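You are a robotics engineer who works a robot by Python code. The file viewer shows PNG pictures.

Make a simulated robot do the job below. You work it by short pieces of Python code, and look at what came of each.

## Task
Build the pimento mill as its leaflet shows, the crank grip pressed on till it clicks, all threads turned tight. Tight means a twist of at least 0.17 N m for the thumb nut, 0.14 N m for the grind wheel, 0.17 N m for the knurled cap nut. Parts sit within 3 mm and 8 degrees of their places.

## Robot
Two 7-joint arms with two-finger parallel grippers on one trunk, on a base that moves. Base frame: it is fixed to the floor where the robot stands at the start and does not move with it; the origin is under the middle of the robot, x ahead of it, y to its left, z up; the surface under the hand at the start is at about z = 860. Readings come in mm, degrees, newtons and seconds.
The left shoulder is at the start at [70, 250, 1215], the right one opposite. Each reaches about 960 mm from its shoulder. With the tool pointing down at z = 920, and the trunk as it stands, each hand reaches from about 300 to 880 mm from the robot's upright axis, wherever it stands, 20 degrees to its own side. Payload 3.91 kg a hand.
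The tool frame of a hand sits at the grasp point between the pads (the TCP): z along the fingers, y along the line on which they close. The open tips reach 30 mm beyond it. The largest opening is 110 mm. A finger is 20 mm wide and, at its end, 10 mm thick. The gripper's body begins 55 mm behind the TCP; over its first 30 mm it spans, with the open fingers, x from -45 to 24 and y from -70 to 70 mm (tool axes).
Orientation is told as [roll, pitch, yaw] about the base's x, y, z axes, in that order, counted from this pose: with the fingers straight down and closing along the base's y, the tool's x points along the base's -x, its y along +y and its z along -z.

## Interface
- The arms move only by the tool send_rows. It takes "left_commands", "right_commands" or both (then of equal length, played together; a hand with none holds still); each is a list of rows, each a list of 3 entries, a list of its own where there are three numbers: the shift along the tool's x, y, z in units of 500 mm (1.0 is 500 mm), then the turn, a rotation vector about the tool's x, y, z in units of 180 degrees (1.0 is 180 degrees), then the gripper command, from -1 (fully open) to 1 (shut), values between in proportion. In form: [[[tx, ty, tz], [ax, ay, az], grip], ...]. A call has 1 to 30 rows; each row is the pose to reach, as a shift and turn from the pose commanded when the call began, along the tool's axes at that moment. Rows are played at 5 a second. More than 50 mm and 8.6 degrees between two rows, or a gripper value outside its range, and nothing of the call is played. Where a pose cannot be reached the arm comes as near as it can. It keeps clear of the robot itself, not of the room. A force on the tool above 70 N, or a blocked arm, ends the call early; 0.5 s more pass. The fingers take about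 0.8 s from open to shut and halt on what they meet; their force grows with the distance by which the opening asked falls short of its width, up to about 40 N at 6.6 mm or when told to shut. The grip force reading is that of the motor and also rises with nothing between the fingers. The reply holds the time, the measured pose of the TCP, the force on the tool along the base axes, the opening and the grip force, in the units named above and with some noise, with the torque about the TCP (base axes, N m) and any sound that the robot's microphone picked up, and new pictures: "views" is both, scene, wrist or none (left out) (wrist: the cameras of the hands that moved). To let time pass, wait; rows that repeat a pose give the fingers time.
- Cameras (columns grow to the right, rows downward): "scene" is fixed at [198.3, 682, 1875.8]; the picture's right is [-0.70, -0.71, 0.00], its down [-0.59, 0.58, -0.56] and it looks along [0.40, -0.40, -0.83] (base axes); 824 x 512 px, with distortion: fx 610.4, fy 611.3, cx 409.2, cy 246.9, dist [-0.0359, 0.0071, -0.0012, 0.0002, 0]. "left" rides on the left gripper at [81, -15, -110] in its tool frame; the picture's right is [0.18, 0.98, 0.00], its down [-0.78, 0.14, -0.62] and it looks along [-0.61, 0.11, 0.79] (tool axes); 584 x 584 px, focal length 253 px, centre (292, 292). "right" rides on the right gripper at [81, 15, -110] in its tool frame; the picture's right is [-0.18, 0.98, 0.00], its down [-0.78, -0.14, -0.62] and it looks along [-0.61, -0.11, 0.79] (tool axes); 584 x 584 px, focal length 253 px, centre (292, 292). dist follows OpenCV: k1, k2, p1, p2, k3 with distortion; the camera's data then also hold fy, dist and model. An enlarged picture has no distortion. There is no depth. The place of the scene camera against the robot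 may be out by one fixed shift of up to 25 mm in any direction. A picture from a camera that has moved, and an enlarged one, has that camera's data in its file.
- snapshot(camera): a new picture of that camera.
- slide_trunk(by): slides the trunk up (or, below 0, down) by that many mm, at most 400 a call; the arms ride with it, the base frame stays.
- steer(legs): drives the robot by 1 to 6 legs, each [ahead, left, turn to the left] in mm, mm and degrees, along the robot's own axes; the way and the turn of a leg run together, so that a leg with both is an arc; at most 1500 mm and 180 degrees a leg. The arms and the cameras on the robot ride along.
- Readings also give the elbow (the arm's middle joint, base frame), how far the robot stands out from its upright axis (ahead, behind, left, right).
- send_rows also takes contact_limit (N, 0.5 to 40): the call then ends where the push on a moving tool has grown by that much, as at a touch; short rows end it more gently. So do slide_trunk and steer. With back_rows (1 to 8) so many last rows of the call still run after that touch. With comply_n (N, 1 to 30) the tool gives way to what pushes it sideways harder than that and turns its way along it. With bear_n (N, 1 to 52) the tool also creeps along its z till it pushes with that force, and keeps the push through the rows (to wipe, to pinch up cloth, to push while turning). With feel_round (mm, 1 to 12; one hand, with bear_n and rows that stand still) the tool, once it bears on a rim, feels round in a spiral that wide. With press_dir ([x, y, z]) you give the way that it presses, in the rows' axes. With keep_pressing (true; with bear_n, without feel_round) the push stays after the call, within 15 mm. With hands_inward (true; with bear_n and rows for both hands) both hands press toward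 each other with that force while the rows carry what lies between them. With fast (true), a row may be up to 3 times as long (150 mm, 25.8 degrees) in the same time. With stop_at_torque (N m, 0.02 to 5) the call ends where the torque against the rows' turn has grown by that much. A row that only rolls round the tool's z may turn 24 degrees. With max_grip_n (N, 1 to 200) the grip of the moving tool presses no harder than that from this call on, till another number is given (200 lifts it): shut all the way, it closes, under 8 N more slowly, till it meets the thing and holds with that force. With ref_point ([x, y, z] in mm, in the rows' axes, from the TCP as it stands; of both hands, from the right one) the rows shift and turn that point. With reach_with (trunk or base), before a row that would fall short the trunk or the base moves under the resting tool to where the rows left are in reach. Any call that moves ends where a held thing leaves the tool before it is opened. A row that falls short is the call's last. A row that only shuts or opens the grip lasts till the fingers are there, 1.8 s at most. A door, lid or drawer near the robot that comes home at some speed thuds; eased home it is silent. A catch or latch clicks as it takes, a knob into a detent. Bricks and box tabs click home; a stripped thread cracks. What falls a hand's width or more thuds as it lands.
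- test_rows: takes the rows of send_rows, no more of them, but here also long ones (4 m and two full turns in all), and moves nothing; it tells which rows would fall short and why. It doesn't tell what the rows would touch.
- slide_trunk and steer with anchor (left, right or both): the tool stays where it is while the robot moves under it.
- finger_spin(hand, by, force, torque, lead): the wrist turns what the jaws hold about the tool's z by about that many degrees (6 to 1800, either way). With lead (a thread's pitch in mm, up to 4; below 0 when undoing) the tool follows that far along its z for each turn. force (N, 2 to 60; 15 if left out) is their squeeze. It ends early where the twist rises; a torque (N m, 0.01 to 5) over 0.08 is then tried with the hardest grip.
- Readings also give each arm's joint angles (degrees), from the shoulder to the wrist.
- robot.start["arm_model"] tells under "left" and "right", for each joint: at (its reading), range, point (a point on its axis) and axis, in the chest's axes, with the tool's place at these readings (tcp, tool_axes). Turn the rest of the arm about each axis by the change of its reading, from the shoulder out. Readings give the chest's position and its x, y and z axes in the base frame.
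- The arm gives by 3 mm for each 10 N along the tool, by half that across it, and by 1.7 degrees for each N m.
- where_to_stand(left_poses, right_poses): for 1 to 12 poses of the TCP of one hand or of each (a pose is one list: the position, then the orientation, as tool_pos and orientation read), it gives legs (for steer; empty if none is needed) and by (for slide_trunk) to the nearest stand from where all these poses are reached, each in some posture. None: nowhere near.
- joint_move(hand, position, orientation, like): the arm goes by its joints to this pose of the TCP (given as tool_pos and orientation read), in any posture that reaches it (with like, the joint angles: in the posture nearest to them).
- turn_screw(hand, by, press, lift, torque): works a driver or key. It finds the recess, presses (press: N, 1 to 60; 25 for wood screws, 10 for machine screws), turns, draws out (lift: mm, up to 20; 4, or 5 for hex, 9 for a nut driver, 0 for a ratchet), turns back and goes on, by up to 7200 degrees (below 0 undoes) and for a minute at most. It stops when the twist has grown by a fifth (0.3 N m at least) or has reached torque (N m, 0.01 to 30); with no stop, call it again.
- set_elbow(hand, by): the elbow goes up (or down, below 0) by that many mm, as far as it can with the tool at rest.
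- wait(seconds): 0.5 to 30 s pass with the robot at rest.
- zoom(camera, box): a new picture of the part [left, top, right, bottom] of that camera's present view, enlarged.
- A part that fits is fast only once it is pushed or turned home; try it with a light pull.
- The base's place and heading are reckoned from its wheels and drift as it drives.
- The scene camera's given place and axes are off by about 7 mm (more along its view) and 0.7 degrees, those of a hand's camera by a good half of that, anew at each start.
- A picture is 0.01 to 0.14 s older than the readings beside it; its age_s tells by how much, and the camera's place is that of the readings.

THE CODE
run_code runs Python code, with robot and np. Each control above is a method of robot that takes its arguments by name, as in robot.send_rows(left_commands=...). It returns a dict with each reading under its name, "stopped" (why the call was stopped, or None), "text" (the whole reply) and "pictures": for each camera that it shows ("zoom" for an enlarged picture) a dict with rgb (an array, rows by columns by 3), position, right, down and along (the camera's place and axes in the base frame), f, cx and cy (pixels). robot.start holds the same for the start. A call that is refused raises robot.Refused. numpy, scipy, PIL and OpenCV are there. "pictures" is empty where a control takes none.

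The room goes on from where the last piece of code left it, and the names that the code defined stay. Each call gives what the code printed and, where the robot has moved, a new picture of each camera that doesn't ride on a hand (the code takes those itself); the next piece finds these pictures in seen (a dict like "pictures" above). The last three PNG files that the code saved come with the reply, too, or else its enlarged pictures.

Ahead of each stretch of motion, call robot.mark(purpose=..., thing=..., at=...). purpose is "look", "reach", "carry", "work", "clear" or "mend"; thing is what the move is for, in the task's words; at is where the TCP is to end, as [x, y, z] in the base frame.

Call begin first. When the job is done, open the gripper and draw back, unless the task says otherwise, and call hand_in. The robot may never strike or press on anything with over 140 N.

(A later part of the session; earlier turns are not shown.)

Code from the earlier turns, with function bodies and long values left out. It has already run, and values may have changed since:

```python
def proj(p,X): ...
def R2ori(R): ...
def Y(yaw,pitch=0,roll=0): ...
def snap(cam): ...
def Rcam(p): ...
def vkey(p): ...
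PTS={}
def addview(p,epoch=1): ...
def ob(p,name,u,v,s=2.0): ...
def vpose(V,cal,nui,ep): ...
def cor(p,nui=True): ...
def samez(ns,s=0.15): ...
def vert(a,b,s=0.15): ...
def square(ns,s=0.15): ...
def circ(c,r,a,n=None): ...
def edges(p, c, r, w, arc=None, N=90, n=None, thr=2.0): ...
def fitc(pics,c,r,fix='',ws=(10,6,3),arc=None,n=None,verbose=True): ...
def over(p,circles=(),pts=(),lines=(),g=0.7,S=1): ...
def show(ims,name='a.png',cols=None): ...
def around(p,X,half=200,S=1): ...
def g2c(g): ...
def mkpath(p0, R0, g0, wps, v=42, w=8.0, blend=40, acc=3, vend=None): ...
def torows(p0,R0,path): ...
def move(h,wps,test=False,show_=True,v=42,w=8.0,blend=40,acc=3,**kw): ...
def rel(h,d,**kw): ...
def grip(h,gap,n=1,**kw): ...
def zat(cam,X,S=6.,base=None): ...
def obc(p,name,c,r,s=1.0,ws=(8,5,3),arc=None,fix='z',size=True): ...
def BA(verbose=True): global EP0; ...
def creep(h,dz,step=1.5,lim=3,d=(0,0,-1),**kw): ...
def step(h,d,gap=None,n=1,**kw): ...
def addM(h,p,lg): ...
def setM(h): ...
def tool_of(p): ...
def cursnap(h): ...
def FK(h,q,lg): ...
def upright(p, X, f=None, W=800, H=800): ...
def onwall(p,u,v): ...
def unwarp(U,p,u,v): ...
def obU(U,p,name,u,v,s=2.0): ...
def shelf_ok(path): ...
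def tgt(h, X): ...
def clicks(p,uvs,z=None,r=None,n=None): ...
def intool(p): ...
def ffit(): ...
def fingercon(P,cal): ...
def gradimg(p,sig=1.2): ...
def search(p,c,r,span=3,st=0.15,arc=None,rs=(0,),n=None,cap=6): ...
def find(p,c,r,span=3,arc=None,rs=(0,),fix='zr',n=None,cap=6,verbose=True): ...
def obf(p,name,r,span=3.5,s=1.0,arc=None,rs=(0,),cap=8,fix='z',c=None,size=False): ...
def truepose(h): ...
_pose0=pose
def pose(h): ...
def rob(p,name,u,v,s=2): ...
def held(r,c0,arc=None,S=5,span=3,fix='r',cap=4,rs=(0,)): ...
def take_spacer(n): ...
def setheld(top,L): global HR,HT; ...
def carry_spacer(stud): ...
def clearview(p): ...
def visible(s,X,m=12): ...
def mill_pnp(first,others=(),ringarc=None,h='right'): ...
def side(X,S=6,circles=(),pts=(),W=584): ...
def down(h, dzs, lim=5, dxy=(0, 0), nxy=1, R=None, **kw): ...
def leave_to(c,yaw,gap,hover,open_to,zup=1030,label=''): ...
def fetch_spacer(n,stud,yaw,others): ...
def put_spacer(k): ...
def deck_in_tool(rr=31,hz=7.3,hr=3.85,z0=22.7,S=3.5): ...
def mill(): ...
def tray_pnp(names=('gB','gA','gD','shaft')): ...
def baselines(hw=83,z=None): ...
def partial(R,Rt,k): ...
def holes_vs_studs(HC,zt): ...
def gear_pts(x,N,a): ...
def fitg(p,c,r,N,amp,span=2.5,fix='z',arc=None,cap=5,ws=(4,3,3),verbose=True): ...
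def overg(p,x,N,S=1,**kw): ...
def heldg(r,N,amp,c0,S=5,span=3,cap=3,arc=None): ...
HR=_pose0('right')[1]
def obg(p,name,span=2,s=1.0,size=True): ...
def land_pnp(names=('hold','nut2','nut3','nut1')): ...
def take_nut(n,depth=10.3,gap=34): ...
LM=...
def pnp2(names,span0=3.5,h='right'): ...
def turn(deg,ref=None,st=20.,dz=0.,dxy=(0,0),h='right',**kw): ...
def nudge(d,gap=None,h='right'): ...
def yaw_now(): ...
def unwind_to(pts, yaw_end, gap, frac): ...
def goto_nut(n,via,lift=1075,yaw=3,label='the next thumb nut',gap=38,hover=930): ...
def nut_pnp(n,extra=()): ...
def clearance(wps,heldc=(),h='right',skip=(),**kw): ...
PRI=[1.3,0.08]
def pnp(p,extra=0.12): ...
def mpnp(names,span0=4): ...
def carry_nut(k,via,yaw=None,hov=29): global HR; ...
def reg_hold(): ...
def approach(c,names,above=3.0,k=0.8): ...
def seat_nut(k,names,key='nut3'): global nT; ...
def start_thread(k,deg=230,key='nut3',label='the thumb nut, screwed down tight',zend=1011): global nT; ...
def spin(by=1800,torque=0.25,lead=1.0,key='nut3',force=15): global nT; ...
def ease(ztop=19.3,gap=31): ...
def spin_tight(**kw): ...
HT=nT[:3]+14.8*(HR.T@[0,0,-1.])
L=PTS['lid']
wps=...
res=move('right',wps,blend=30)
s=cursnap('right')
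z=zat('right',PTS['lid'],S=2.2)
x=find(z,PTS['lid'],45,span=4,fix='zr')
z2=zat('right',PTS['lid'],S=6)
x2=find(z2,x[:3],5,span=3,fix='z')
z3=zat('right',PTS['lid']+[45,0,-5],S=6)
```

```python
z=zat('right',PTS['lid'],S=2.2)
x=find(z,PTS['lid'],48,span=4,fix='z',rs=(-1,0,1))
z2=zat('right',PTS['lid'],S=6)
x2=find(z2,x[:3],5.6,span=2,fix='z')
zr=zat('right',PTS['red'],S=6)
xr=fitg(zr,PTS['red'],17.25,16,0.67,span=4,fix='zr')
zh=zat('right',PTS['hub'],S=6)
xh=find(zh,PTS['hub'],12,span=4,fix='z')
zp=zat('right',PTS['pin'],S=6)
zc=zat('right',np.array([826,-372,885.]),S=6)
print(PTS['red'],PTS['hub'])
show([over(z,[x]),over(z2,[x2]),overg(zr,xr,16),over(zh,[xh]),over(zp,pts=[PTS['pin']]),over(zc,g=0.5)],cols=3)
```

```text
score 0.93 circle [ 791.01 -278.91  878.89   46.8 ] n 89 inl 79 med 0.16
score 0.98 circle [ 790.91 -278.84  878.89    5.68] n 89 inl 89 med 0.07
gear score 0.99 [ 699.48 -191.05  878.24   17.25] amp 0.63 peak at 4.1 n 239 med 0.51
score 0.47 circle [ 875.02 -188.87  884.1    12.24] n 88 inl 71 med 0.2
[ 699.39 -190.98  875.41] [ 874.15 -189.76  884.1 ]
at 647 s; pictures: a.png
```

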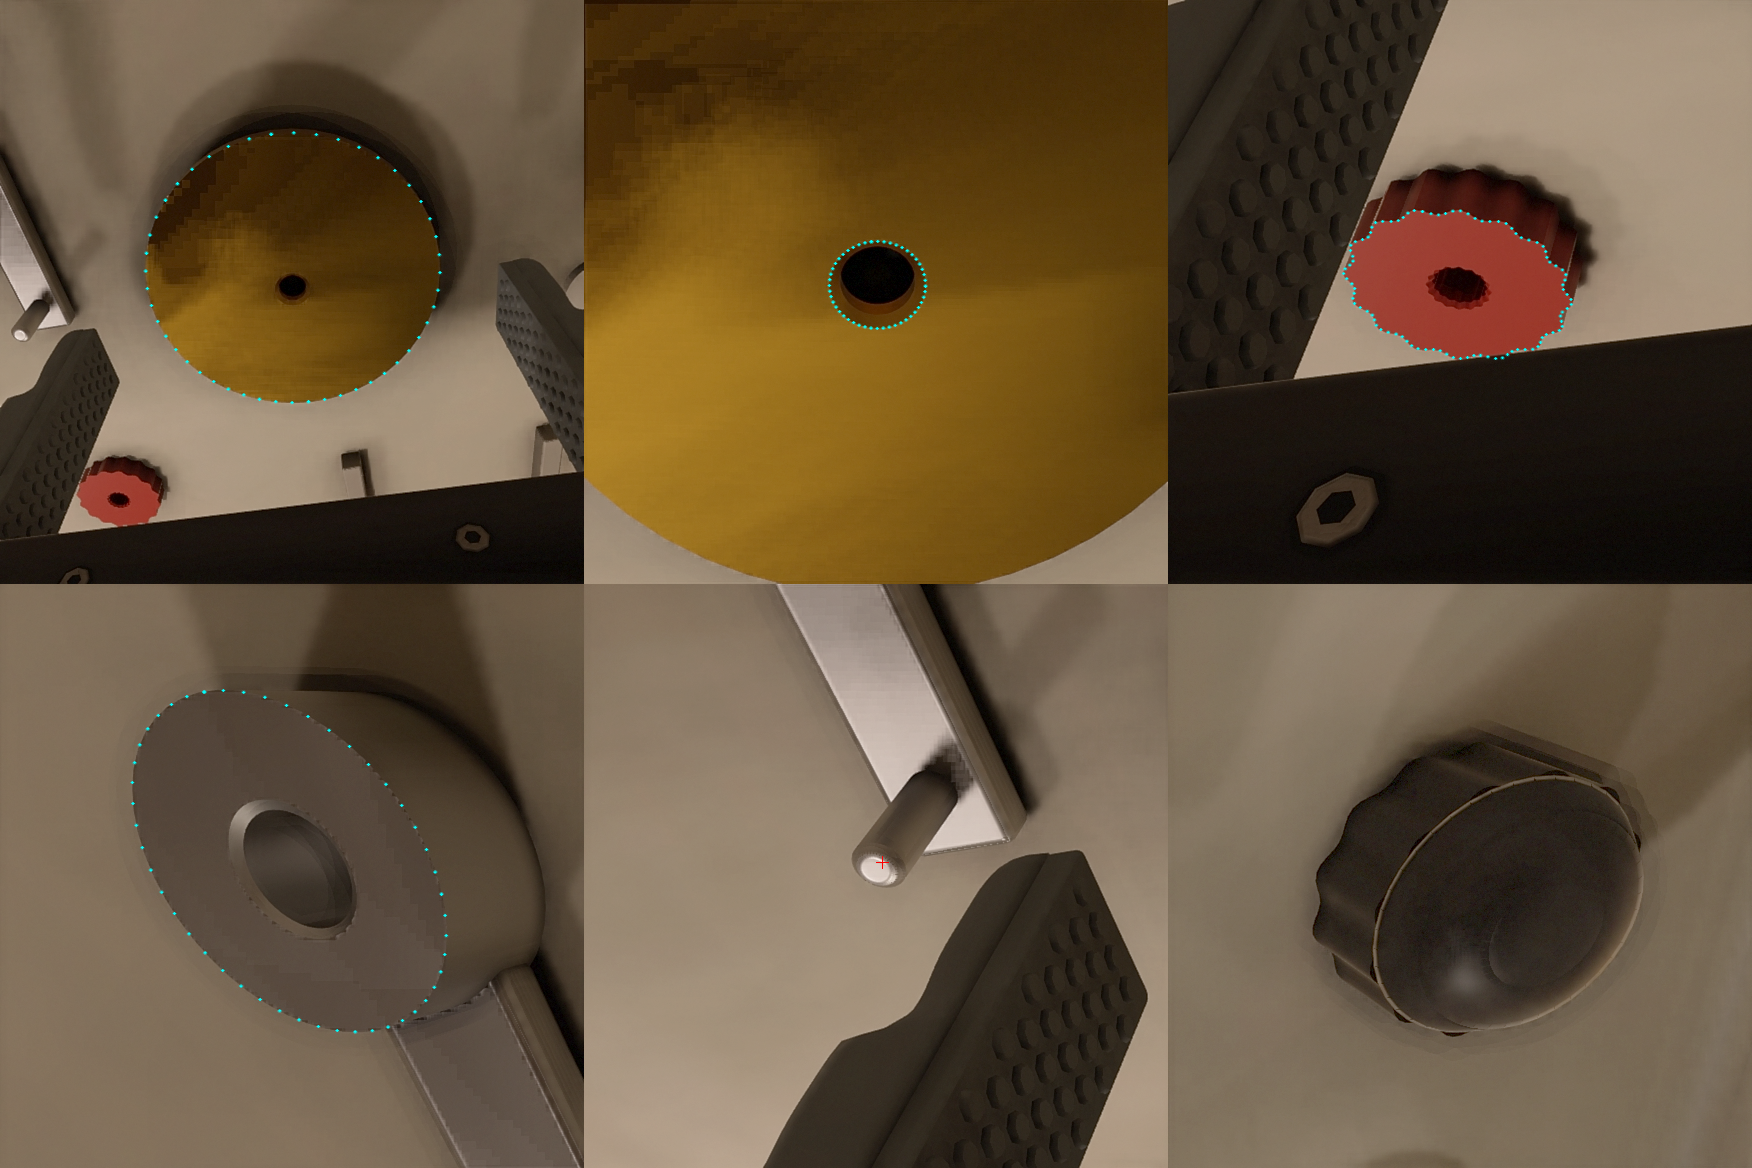

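```python
LM['hub']=(12,6,5)
print(PRI)
r=mpnp(['red','hub','wash'])
print(truepose('right')[0])
z=zat('right',PTS['lid'],S=2.2)
x=find(z,PTS['lid'],46,span=4,fix='z',rs=(-1,0,1))
z2=zat('right',PTS['lid'],S=6)
x2=find(z2,x[:3],5.6,span=2,fix='z')
# earlier views for triangulation
for nm in ('R0','R1','L0','MT','MT1','MT2','LA'):
    v=globals()[nm]
    print(nm,type(v), (list(v.keys())[:12] if isinstance(v,dict) else len(v)))
show(r)
```

```text
[1.3, 0.08]
not visible red
score 0.82 circle [ 874.48 -190.1   884.1    11.96] n 89 inl 84 med 0.12
pnp shift [-0.27  0.29  0.06] [0.   0.   0.03] res mm [-0.  0.]
score 0.69 circle [ 773.93 -379.7   869.75   12.03] n 60 inl 59 med 0.07
pnp shift [0.01 0.2  0.19] [ 0.  -0.   0.2] res mm [-0.  0.  0. -0.]
[ 792.35 -278.91  930.97]
score 0.94 circle [ 791.   -278.94  878.89   46.78] n 89 inl 87 med 0.14
score 0.97 circle [ 790.91 -278.84  878.89    5.69] n 89 inl 89 med 0.05
R0 <class 'dict'> ['position', 'right', 'down', 'along', 'f', 'cx', 'cy', 'age_s', 'rgb', 'cam']
R1 <class 'dict'> ['position', 'right', 'down', 'along', 'f', 'cx', 'cy', 'age_s', 'rgb', 'cam']
L0 <class 'dict'> ['position', 'right', 'down', 'along', 'f', 'cx', 'cy', 'age_s', 'rgb', 'cam']
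MT <class 'dict'> ['position', 'right', 'down', 'along', 'f', 'cx', 'cy', 'age_s', 'rgb', 'cam']
MT1 <class 'dict'> ['position', 'right', 'down', 'along', 'f', 'cx', 'cy', 'age_s', 'rgb', 'cam']
MT2 <class 'dict'> ['position', 'right', 'down', 'along', 'f', 'cx', 'cy', 'age_s', 'rgb', 'cam']
LA <class 'dict'> ['position', 'right', 'down', 'along', 'f', 'cx', 'cy', 'age_s', 'rgb', 'cam']
at 647 s; pictures: a.png
```

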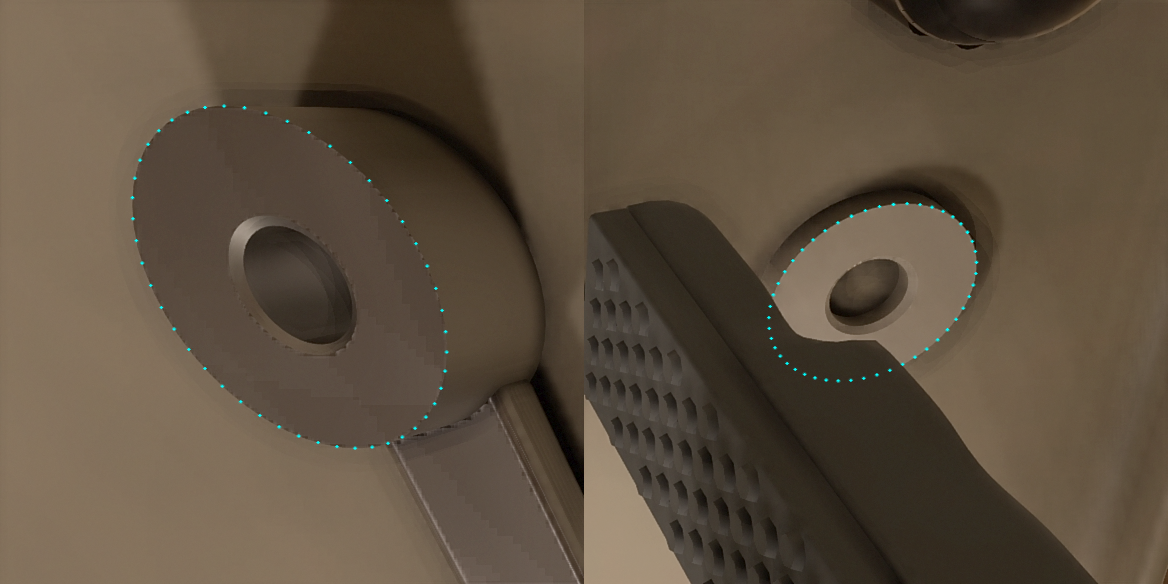

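```python
c=np.array([791.2,-278.9,879.2]); PTS['lid']=c
a=side(c,S=6)
b=zat('scene',c,S=6)
from PIL import Image
import cv2
def crop(im,cx,cy,h,S=3):
    im=im['rgb'] if isinstance(im,dict) else im
    return cv2.resize(np.ascontiguousarray(im[int(cy-h):int(cy+h),int(cx-h):int(cx+h)]),None,fx=S,fy=S,interpolation=cv2.INTER_CUBIC)
z3=zat('right',c+[46,0,-3],S=6)
A=over(z3,[np.r_[c,46.7],np.r_[c-[0,0,5],46.7]],g=0.5)
show([crop(a,292,292,97),crop(b,412,256,146,2),A],cols=3)
```

```text
at 647 s; pictures: a.png
```

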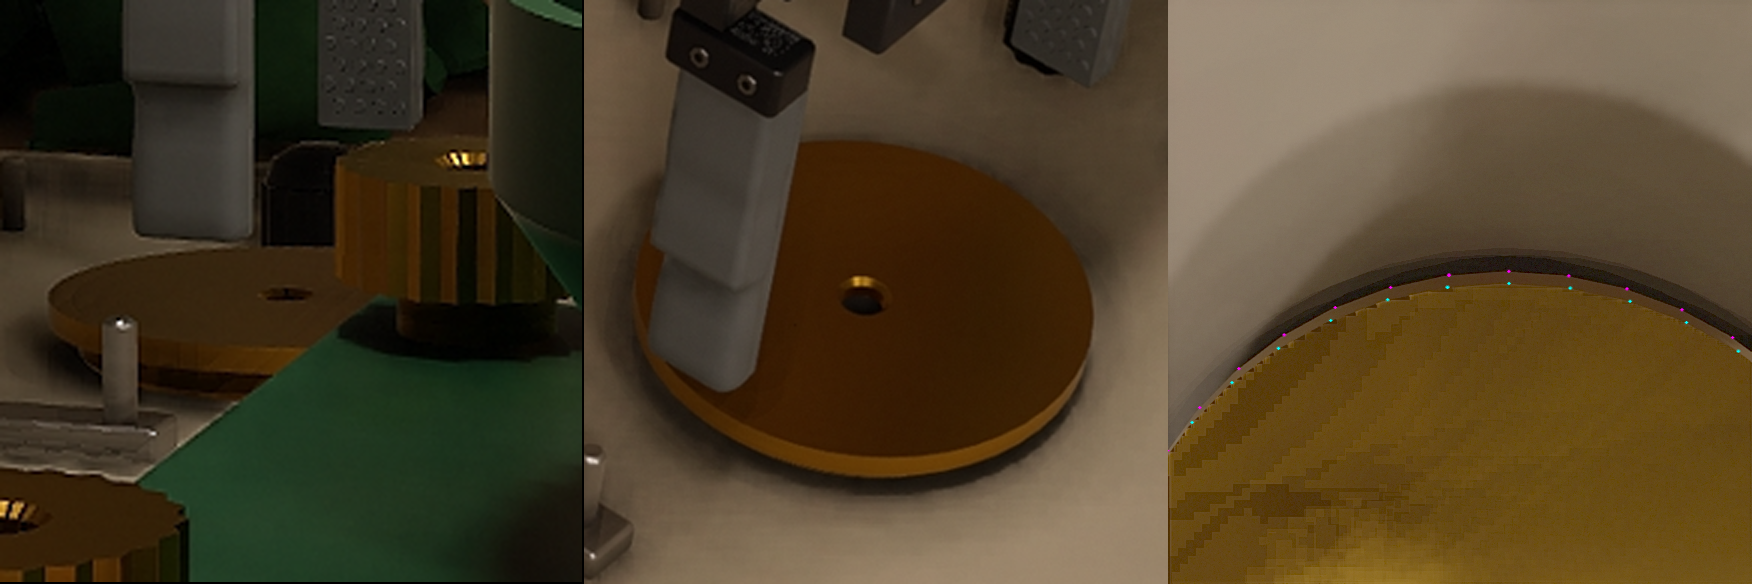

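```python
t,R=truepose('right')
tgt=np.array([791.2,-278.9,902.4])
res=move('right',[(tgt,Y(183,0,0),104)],v=14,acc=6,blend=0)
r=mpnp(['hub','wash'])
t,R=truepose('right'); print(t,R2ori(R))
x,q=held(46.7,[0,0,23.2],S=1.6,span=3,fix='r')
print(x)
show([cursnap('right'),over(q,[x]),crop(side(c,S=6),292,292,97)])
```

```text
t 649.3 stopped: None
  right [792.8, -277.5, 899.5] [-0.4, -0.2, -177.2] F [-0.5, -1.0, -0.6] T [-0.01, 0.01, -0.02] gap 104.3 gf 0.0 elb [458.1, -428.5, 1169.2] q [ 67.  66. -79.  77. -96.  78.  25.]
  >> right joints allow a turn about the tool's z of: [140.0, -190.0]
score 0.84 circle [ 874.48 -189.2   884.1    12.  ] n 89 inl 86 med 0.1
pnp shift [-0.26 -0.45 -0.12] [-0.    0.    0.03] res mm [ 0. -0.]
score 0.76 circle [ 774.09 -379.95  869.75   12.03] n 66 inl 66 med 0.06
pnp shift [-0.1  -0.47 -0.11] [-0.   -0.    0.13] res mm [ 0.  0.  0. -0.]
[ 792.09 -277.58  901.94] [  -0.3    -0.11 -177.05]
score 0.86 circle [-0.66  0.68 25.77 46.7 ] n 89 inl 70 med 0.31
[-0.66  0.68 25.77 46.7 ]
at 649 s; pictures: scene, a.png
```

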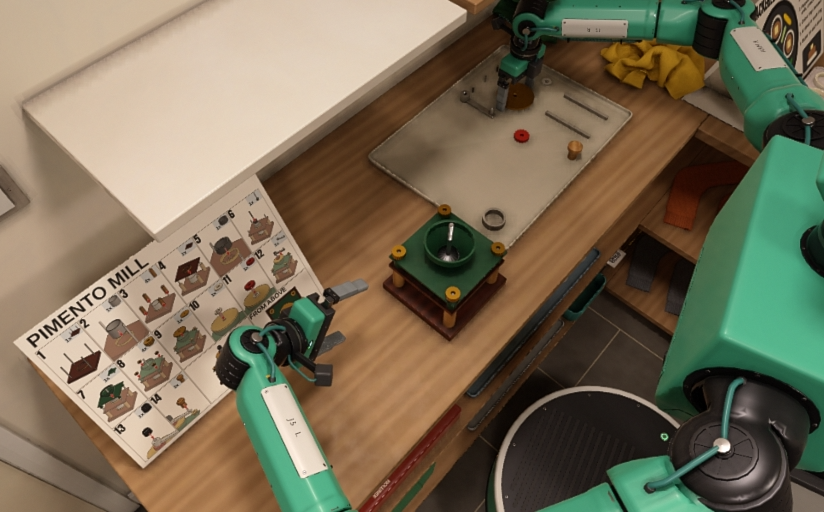

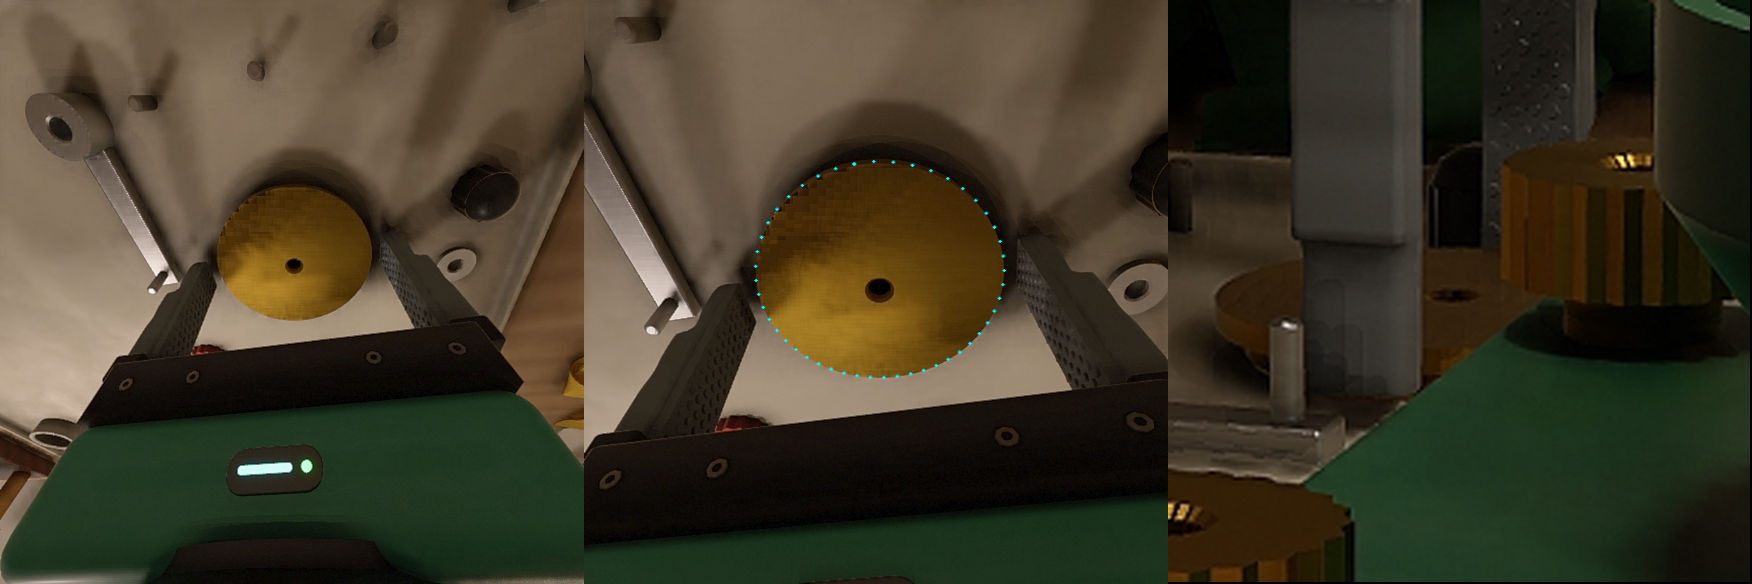

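```python
zz=zat('right',c,S=1.6); zh2=zat('right',c,S=6)
xa=find(zh2,c,5.68,span=2,fix='z')
xb=fitc([zz],c,46.7,fix='z',ws=(3,2))
print(xa,xb)
sc=zat('scene',c,S=6)
ims=[]
for nm in ('R0','R1','MT','MT1','MT2'):
    v=globals()[nm]
    uv=proj(cor(v),c[None])[0]
    print(nm,uv,cor(v)['position'])
    if 30<uv[0]<554 and 30<uv[1]<554:
        try:
            xx=fitc([v],c,46.7,fix='z',ws=(3,2))
        except Exception as e: print(e)
x3=fitc([z2,zh2],c,5.68,fix='',ws=(6,3))
x4=fitc([z2,zh2,b],c,5.68,fix='',ws=(6,3))
lf=zat('left',c,S=6)
show([over(zh2,[xa]),over(zz,[xb]),crop(over(lf,[np.r_[c,46.7],np.r_[c-[0,0,5],46.7]]),292,292,146,2)])
```

```text
score 0.99 circle [ 790.73 -278.28  879.2     5.71] n 89 inl 89 med 0.05
circle [ 790.85 -278.33  879.2    46.97] n 89 inl 86 med 0.12
[ 790.73 -278.28  879.2     5.71] [ 790.85 -278.33  879.2    46.97]
R0 [614.26 912.7 ] [ 313.5  -145.9  1275.57]
R1 [660.21 744.47] [ 397.23   36.69 1275.28]
MT [479.7 324. ] [ 190.71  689.99 1883.87]
circle [ 791.56 -280.04  879.2    47.97] n 33 inl 21 med 0.69
MT1 [779.7 324. ] [ 190.71  689.99 1883.87]
MT2 [779.7 324. ] [ 190.71  689.99 1883.87]
circle [ 792.78 -278.55  882.46    5.57] n 178 inl 106 med 0.27
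circle [ 792.6  -278.53  882.17    5.58] n 180 inl 107 med 0.25
at 649 s; pictures: a.png
```

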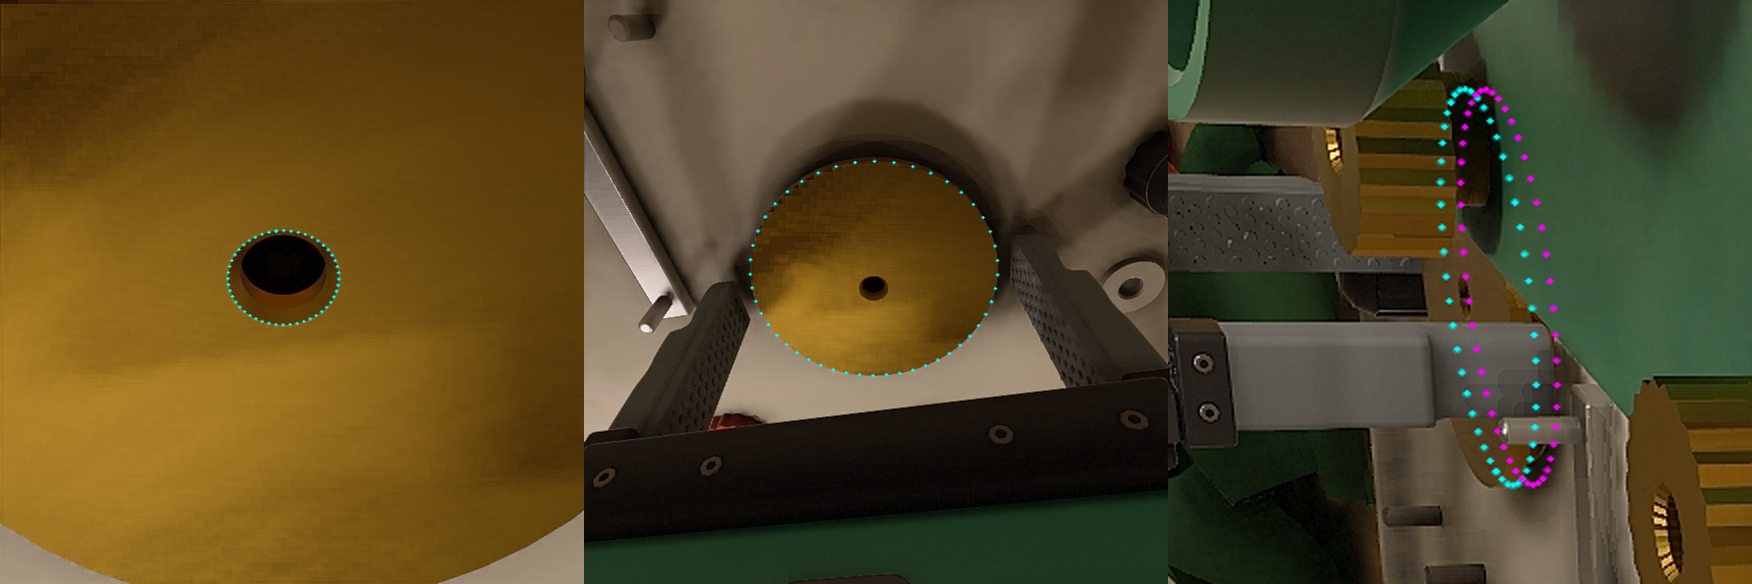

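```python
res=nudge([-1.0,0.6,0.7],gap=98)
res=grip('right',87.5)
x,q=held(5.69,[0,0,22.6],S=6,span=2.5,fix='z')
x2,q2=held(46.8,x[:3],S=1.6,span=2,fix='z')
show([over(q,[x]),over(q2,[x2]),crop(side(c,S=6),292,292,97)])
```

```text
t 649.8 stopped: None
  right [790.6, -276.9, 900.1] [-0.4, -0.2, -177.1] F [-0.5, 1.0, 0.1] T [0.02, 0.02, 0.0] gap 98.1 gf 0.0 elb [457.4, -430.7, 1171.6] q [ 67.  67. -79.  77. -96.  78.  25.]
  >> right joints allow a turn about the tool's z of: [140.0, -190.0]
t 650.9 stopped: None
  right [790.5, -277.1, 900.0] [-0.3, -0.2, -177.1] F [0.2, 0.2, 1.6] T [-0.01, -0.06, 0.07] gap 91.4 gf 24.1 elb [459.3, -430.6, 1173.6] q [ 67.  67. -79.  77. -96.  78.  25.]
  >> right joints allow a turn about the tool's z of: [140.0, -190.0]
score 0.95 circle [ 1.38  0.07 22.6   5.54] n 89 inl 89 med 0.07
score 0.82 circle [ 2.13  0.18 22.6  45.92] n 89 inl 73 med 0.42
at 651 s; pictures: scene, a.png
```

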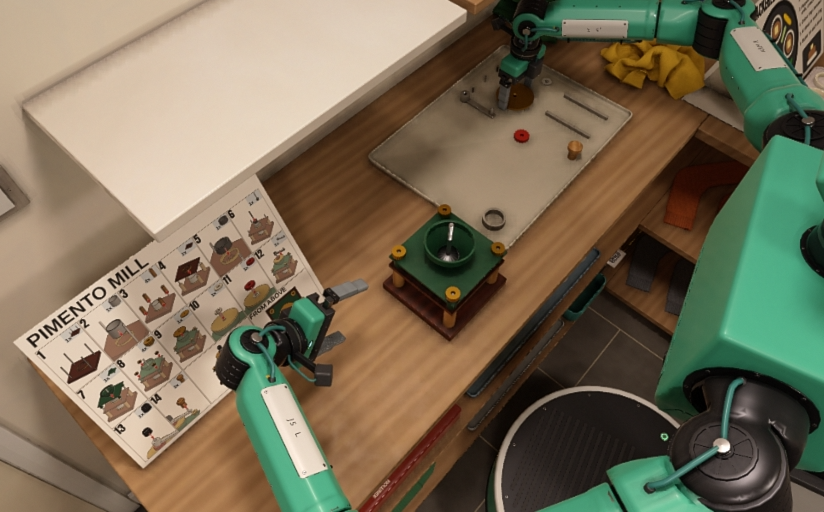

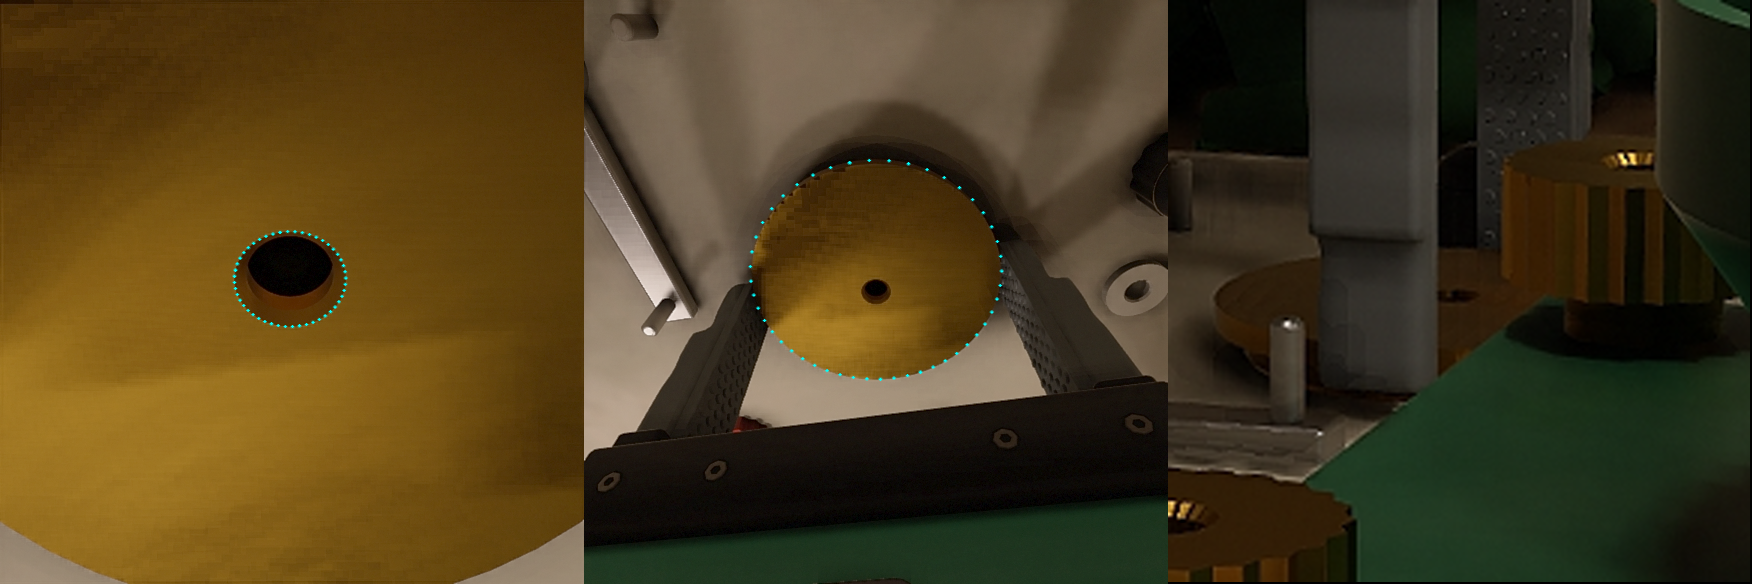

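```python
setheld(np.array([1.15,0.05,23.0]),12.2)
print(HT,HR)
p,R=pose('right')
S_=PTS['shaftB']
Rt=Y(183,0,0)
end=np.array([S_[0],S_[1],S_[2]+25])-Rt@HT
wps=[(p+[0,0,45],R,87.5),
     (np.array([735,-150,998.]),Rt,87.5),
     (np.array([655,-10,1022.]),Rt,87.5),
     (np.array([605,95,1112.]),Rt,87.5),
     (end,Rt,87.5)]
print(end)
print(clearance(wps,blend=35))
robot.mark(purpose='carry',thing='the brass lid, over the shaft onto the hopper',at=[float(S_[0]),float(S_[1]),1047.0])
res=move('right',wps,blend=35,v=38)
r=mpnp(['nFL','nFR','hrimB'])
t,R=truepose('right'); print(t,R2ori(R),'tip',t+R@HT)
x,q=held(5.55,[1.15,0.05,23],S=6,span=2.5,fix='z')
show(r+[cursnap('right'),side(S_+[0,0,8],S=4),over(q,[x])],cols=3)
```

```text
held tip [ 1.19  0.13 35.2 ] [  -0.36   -0.19 -177.06]
[ 1.19  0.13 35.2 ] [[ 1.    0.05 -0.  ]
 [ 0.05 -1.    0.01]
 [-0.   -0.01 -1.  ]]
[ 554.13  216.64 1125.1 ]
clear: {'shaftB': 25} shelf []
24.818532400040432
t 656.0 stopped: None
  right [554.7, 216.7, 1120.8] [0.1, 0.1, -177.1] F [0.1, 0.2, -0.9] T [0.04, 0.0, 0.0] gap 91.4 gf 23.4 elb [594.4, -148.1, 1247.4] q [ 90.  22. -79. 105. -87. 101.  98.]
  >> right joints allow a turn about the tool's z of: [70.0, -260.0]
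gear score 1.00 [612.37 283.51 992.4   12.15] amp 0.31 peak at 3.3 n 239 med 0.02
pnp shift [0.47 0.34 0.02] [ 0.   -0.   -0.06] res mm [-0. -0.]
gear score 1.00 [619.54 160.27 992.4   12.14] amp 0.31 peak at -5.9 n 239 med 0.02
pnp shift [0.72 0.18 0.61] [ 0.   -0.    0.08] res mm [-0.02  0.01  0.02 -0.01]
score 0.56 circle [ 554.06  218.26 1019.72   44.97] n 53 inl 45 med 0.22
pnp shift [0.7  0.19 0.76] [-0.   -0.    0.08] res mm [ 0.01 -0.02 -0.01 -0.04 -0.01  0.19]
[ 555.43  217.7  1124.38] [   0.07    0.05 -177.06] tip [ 556.66  217.59 1089.18]
score 1.00 circle [ 1.14  0.03 23.    5.55] n 89 inl 89 med 0.08
at 656 s; pictures: scene, a.png
```

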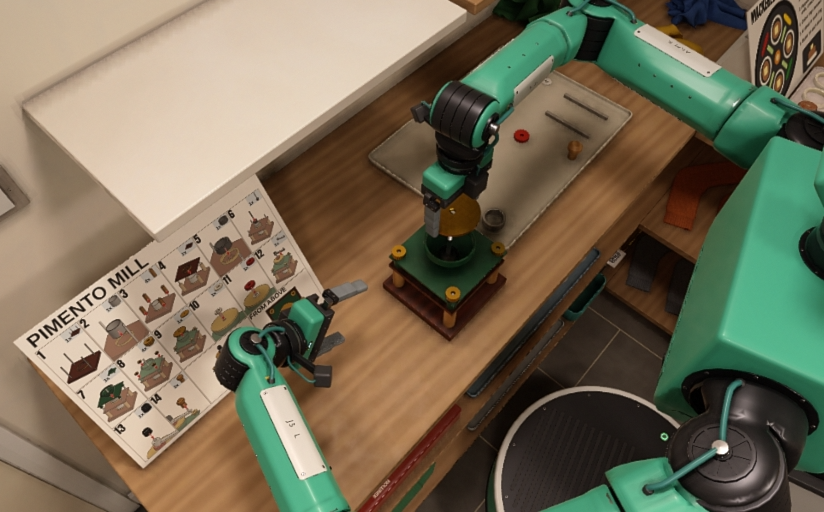

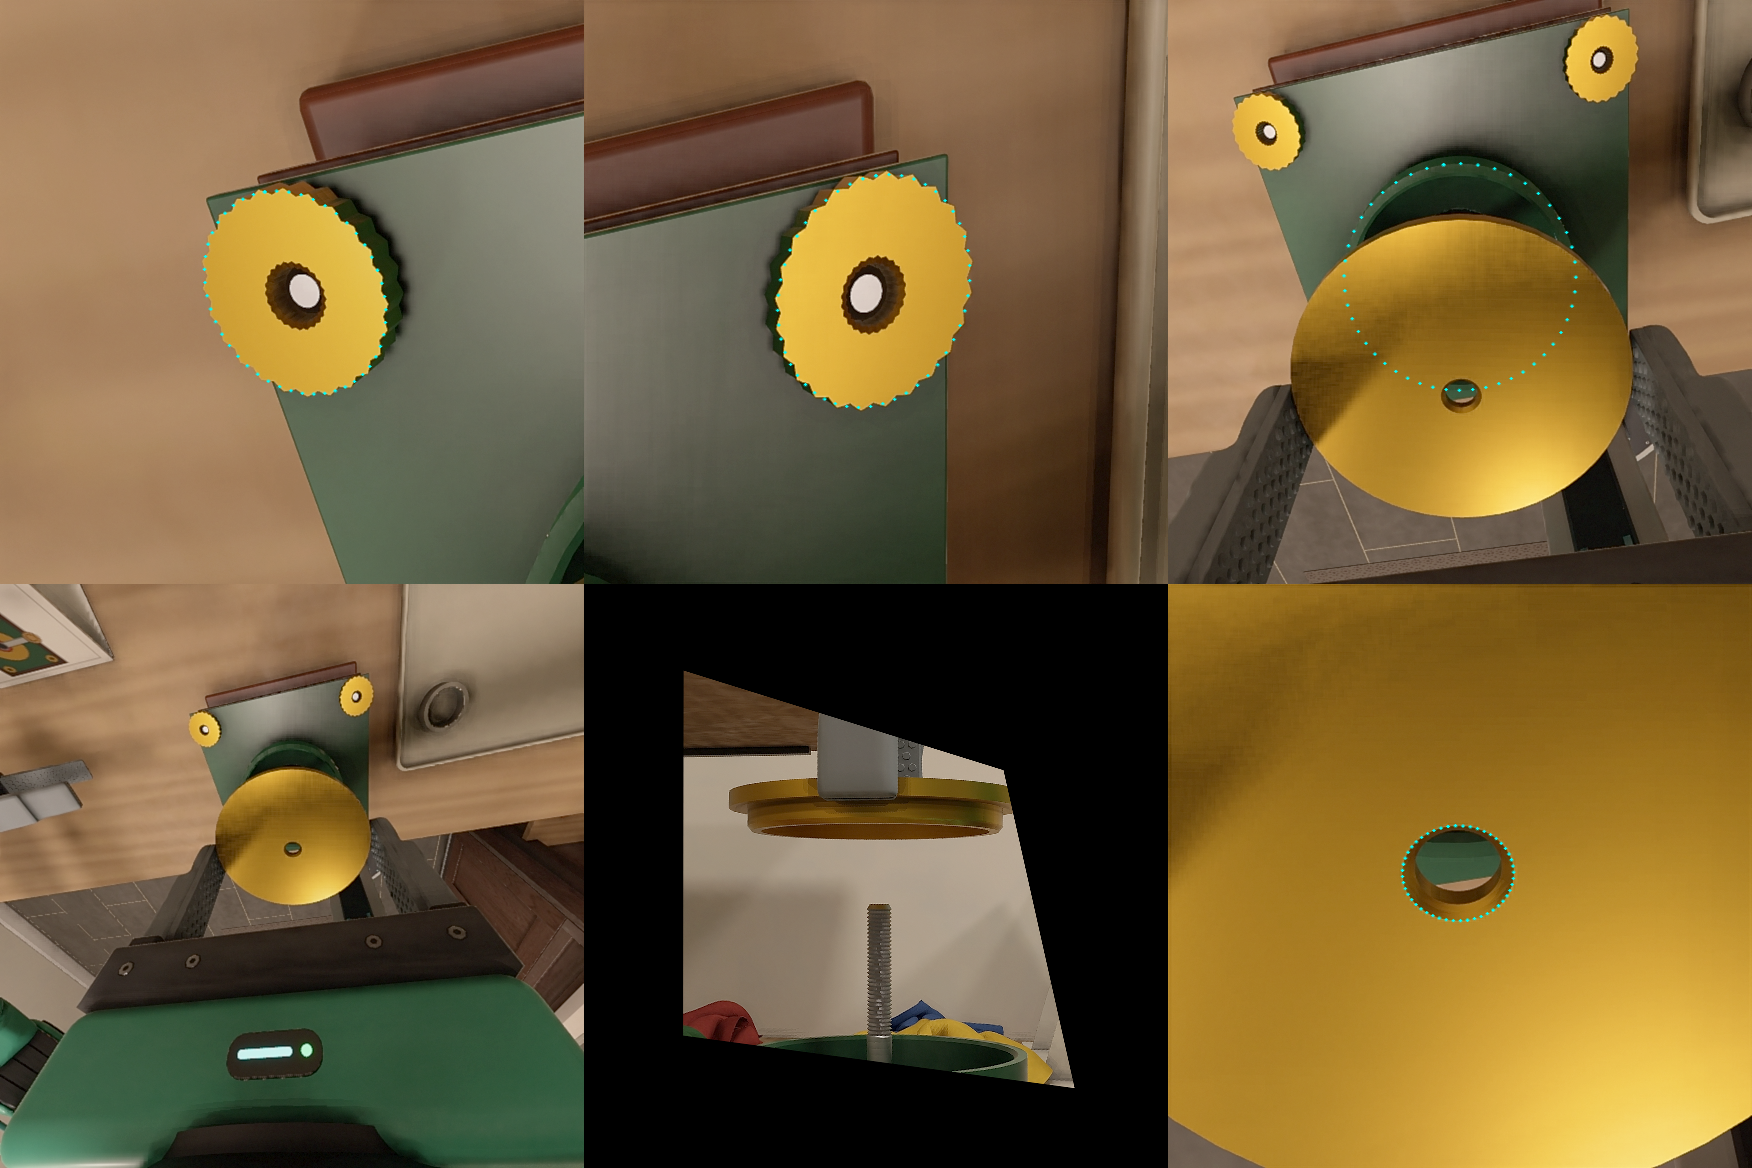

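```python
HT=np.array([1.16,0.07,28.0])
e=approach(S_,['nFL','nFR','hrimB'],above=3.0)
t,R=truepose('right'); print(t,R2ori(R),'tip',t+R@HT,e)
zq=zat('right',t+R@HT,S=6)
show([side(S_+[0,0,0],S=4),zq])
```

```text
t 657.2 stopped: None
  right [551.0, 215.9, 1092.5] [0.1, 0.1, -177.1] F [0.1, -1.3, -1.2] T [0.0, -0.02, 0.0] gap 91.4 gf 23.9 elb [595.2, -148.4, 1227.8] q [ 88.  22. -81. 106. -90.  99.  98.]
  >> right joints allow a turn about the tool's z of: [70.0, -260.0]
gear score 0.99 [612.11 283.42 992.4   12.08] amp 0.30 peak at 3.3 n 239 med 0.02
pnp shift [0.7  0.42 0.03] [ 0.   -0.   -0.08] res mm [-0. -0.]
gear score 1.00 [619.38 160.76 992.4   12.09] amp 0.31 peak at -5.9 n 239 med 0.03
pnp shift [ 1.11 -0.03  1.35] [ 0.   -0.    0.12] res mm [-0.03  0.01  0.03 -0.01]
score 0.44 circle [ 553.5   218.25 1019.72   45.45] n 41 inl 31 med 0.5
pnp shift [ 1.13 -0.01  1.2 ] [ 0.   -0.    0.12] res mm [-0.06  0.06  0.08  0.01 -0.07 -0.19]
to go [ 0.37  0.11 -1.95] [   0.02    0.18 -177.06]
[ 553.71  216.49 1094.84] [   0.02    0.18 -177.06] tip [ 554.96  216.47 1066.85] [ 0.37  0.11 -1.95]
at 657 s; pictures: scene, a.png
```

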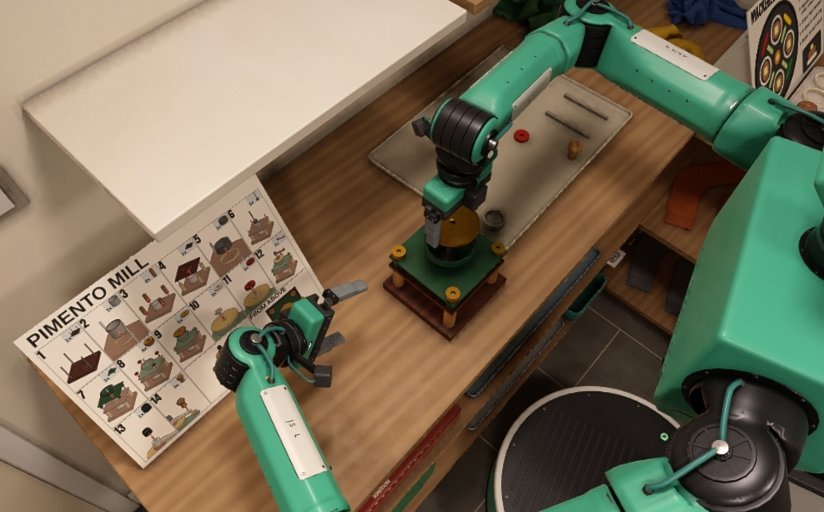

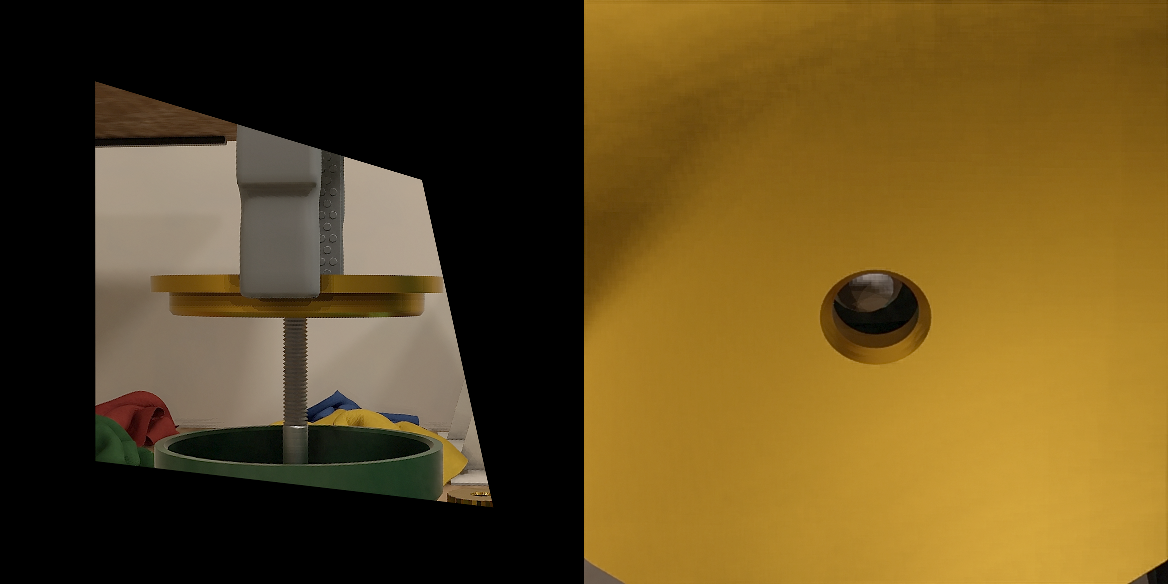

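```python
q=cor(zq)
im=over(q,[np.r_[S_,3.0],np.r_[t+R@np.array([1.16,0.07,23.0]),5.55]],g=0.6)
show([crop(im,292,292,97,6)])
```

```text
at 657 s; pictures: a.png
```

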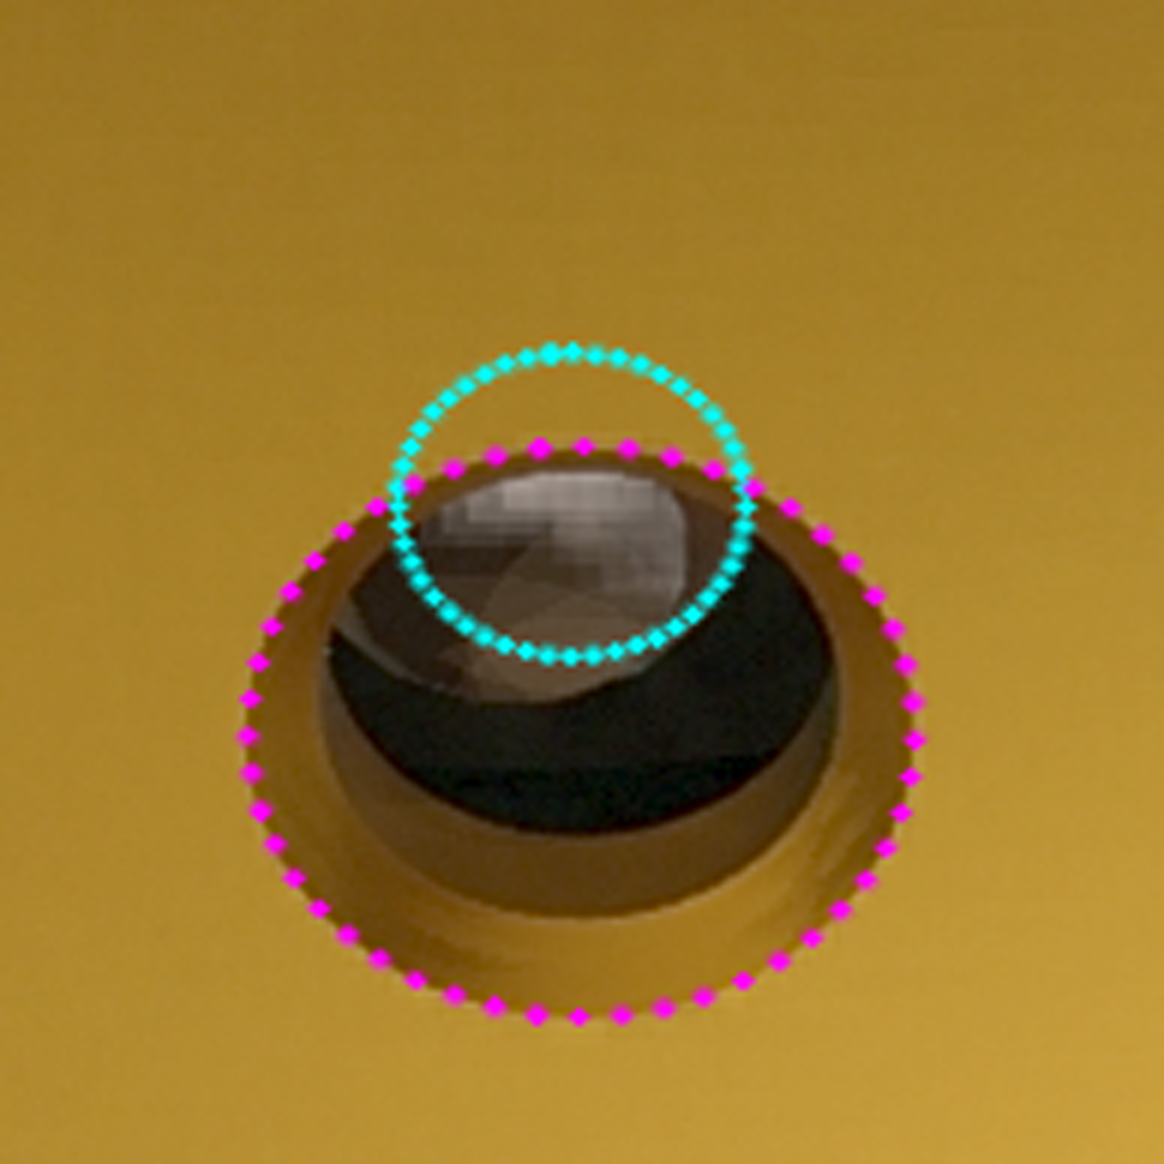

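```python
res=down('right',[(2,1),(8,2),(36,4)],lim=5,dxy=(-0.5,1.2),nxy=1)
r=mpnp(['nFL','nFR'])
t,R=truepose('right'); print(t,R2ori(R),'tip',t+R@HT)
x,q=held(5.55,[1.15,0.05,23],S=6,span=2.5,fix='z')
show([side(np.array([554,218,1030.]),S=4),over(q,[x]),cursnap('right')])
```

```text
t 660.1 stopped: None
  right [553.0, 216.9, 1056.3] [0.1, 0.1, -177.1] F [0.7, -0.1, -1.5] T [0.03, -0.02, 0.0] gap 91.4 gf 23.4 elb [596.5, -150.0, 1211.7] q [ 85.  22. -83. 106. -93.  96.  98.]
  >> right joints allow a turn about the tool's z of: [70.0, -260.0]
gear score 1.00 [611.46 282.13 992.4   12.1 ] amp 0.30 peak at 3.4 n 239 med 0.03
pnp shift [1.26 1.59 0.18] [ 0.01 -0.   -0.16] res mm [-0.01 -0.  ]
gear score 1.00 [619.25 160.29 992.4   12.13] amp 0.30 peak at -6.0 n 239 med 0.04
pnp shift [1.69 1.45 0.7 ] [ 0.01 -0.01  0.11] res mm [-0.02  0.01  0.01 -0.01]
[ 553.68  217.57 1059.38] [   0.12    0.13 -177.06] tip [ 554.91  217.51 1031.39]
score 0.90 circle [ 1.15  0.03 23.    5.55] n 88 inl 80 med 0.1
at 660 s; pictures: scene, a.png
```

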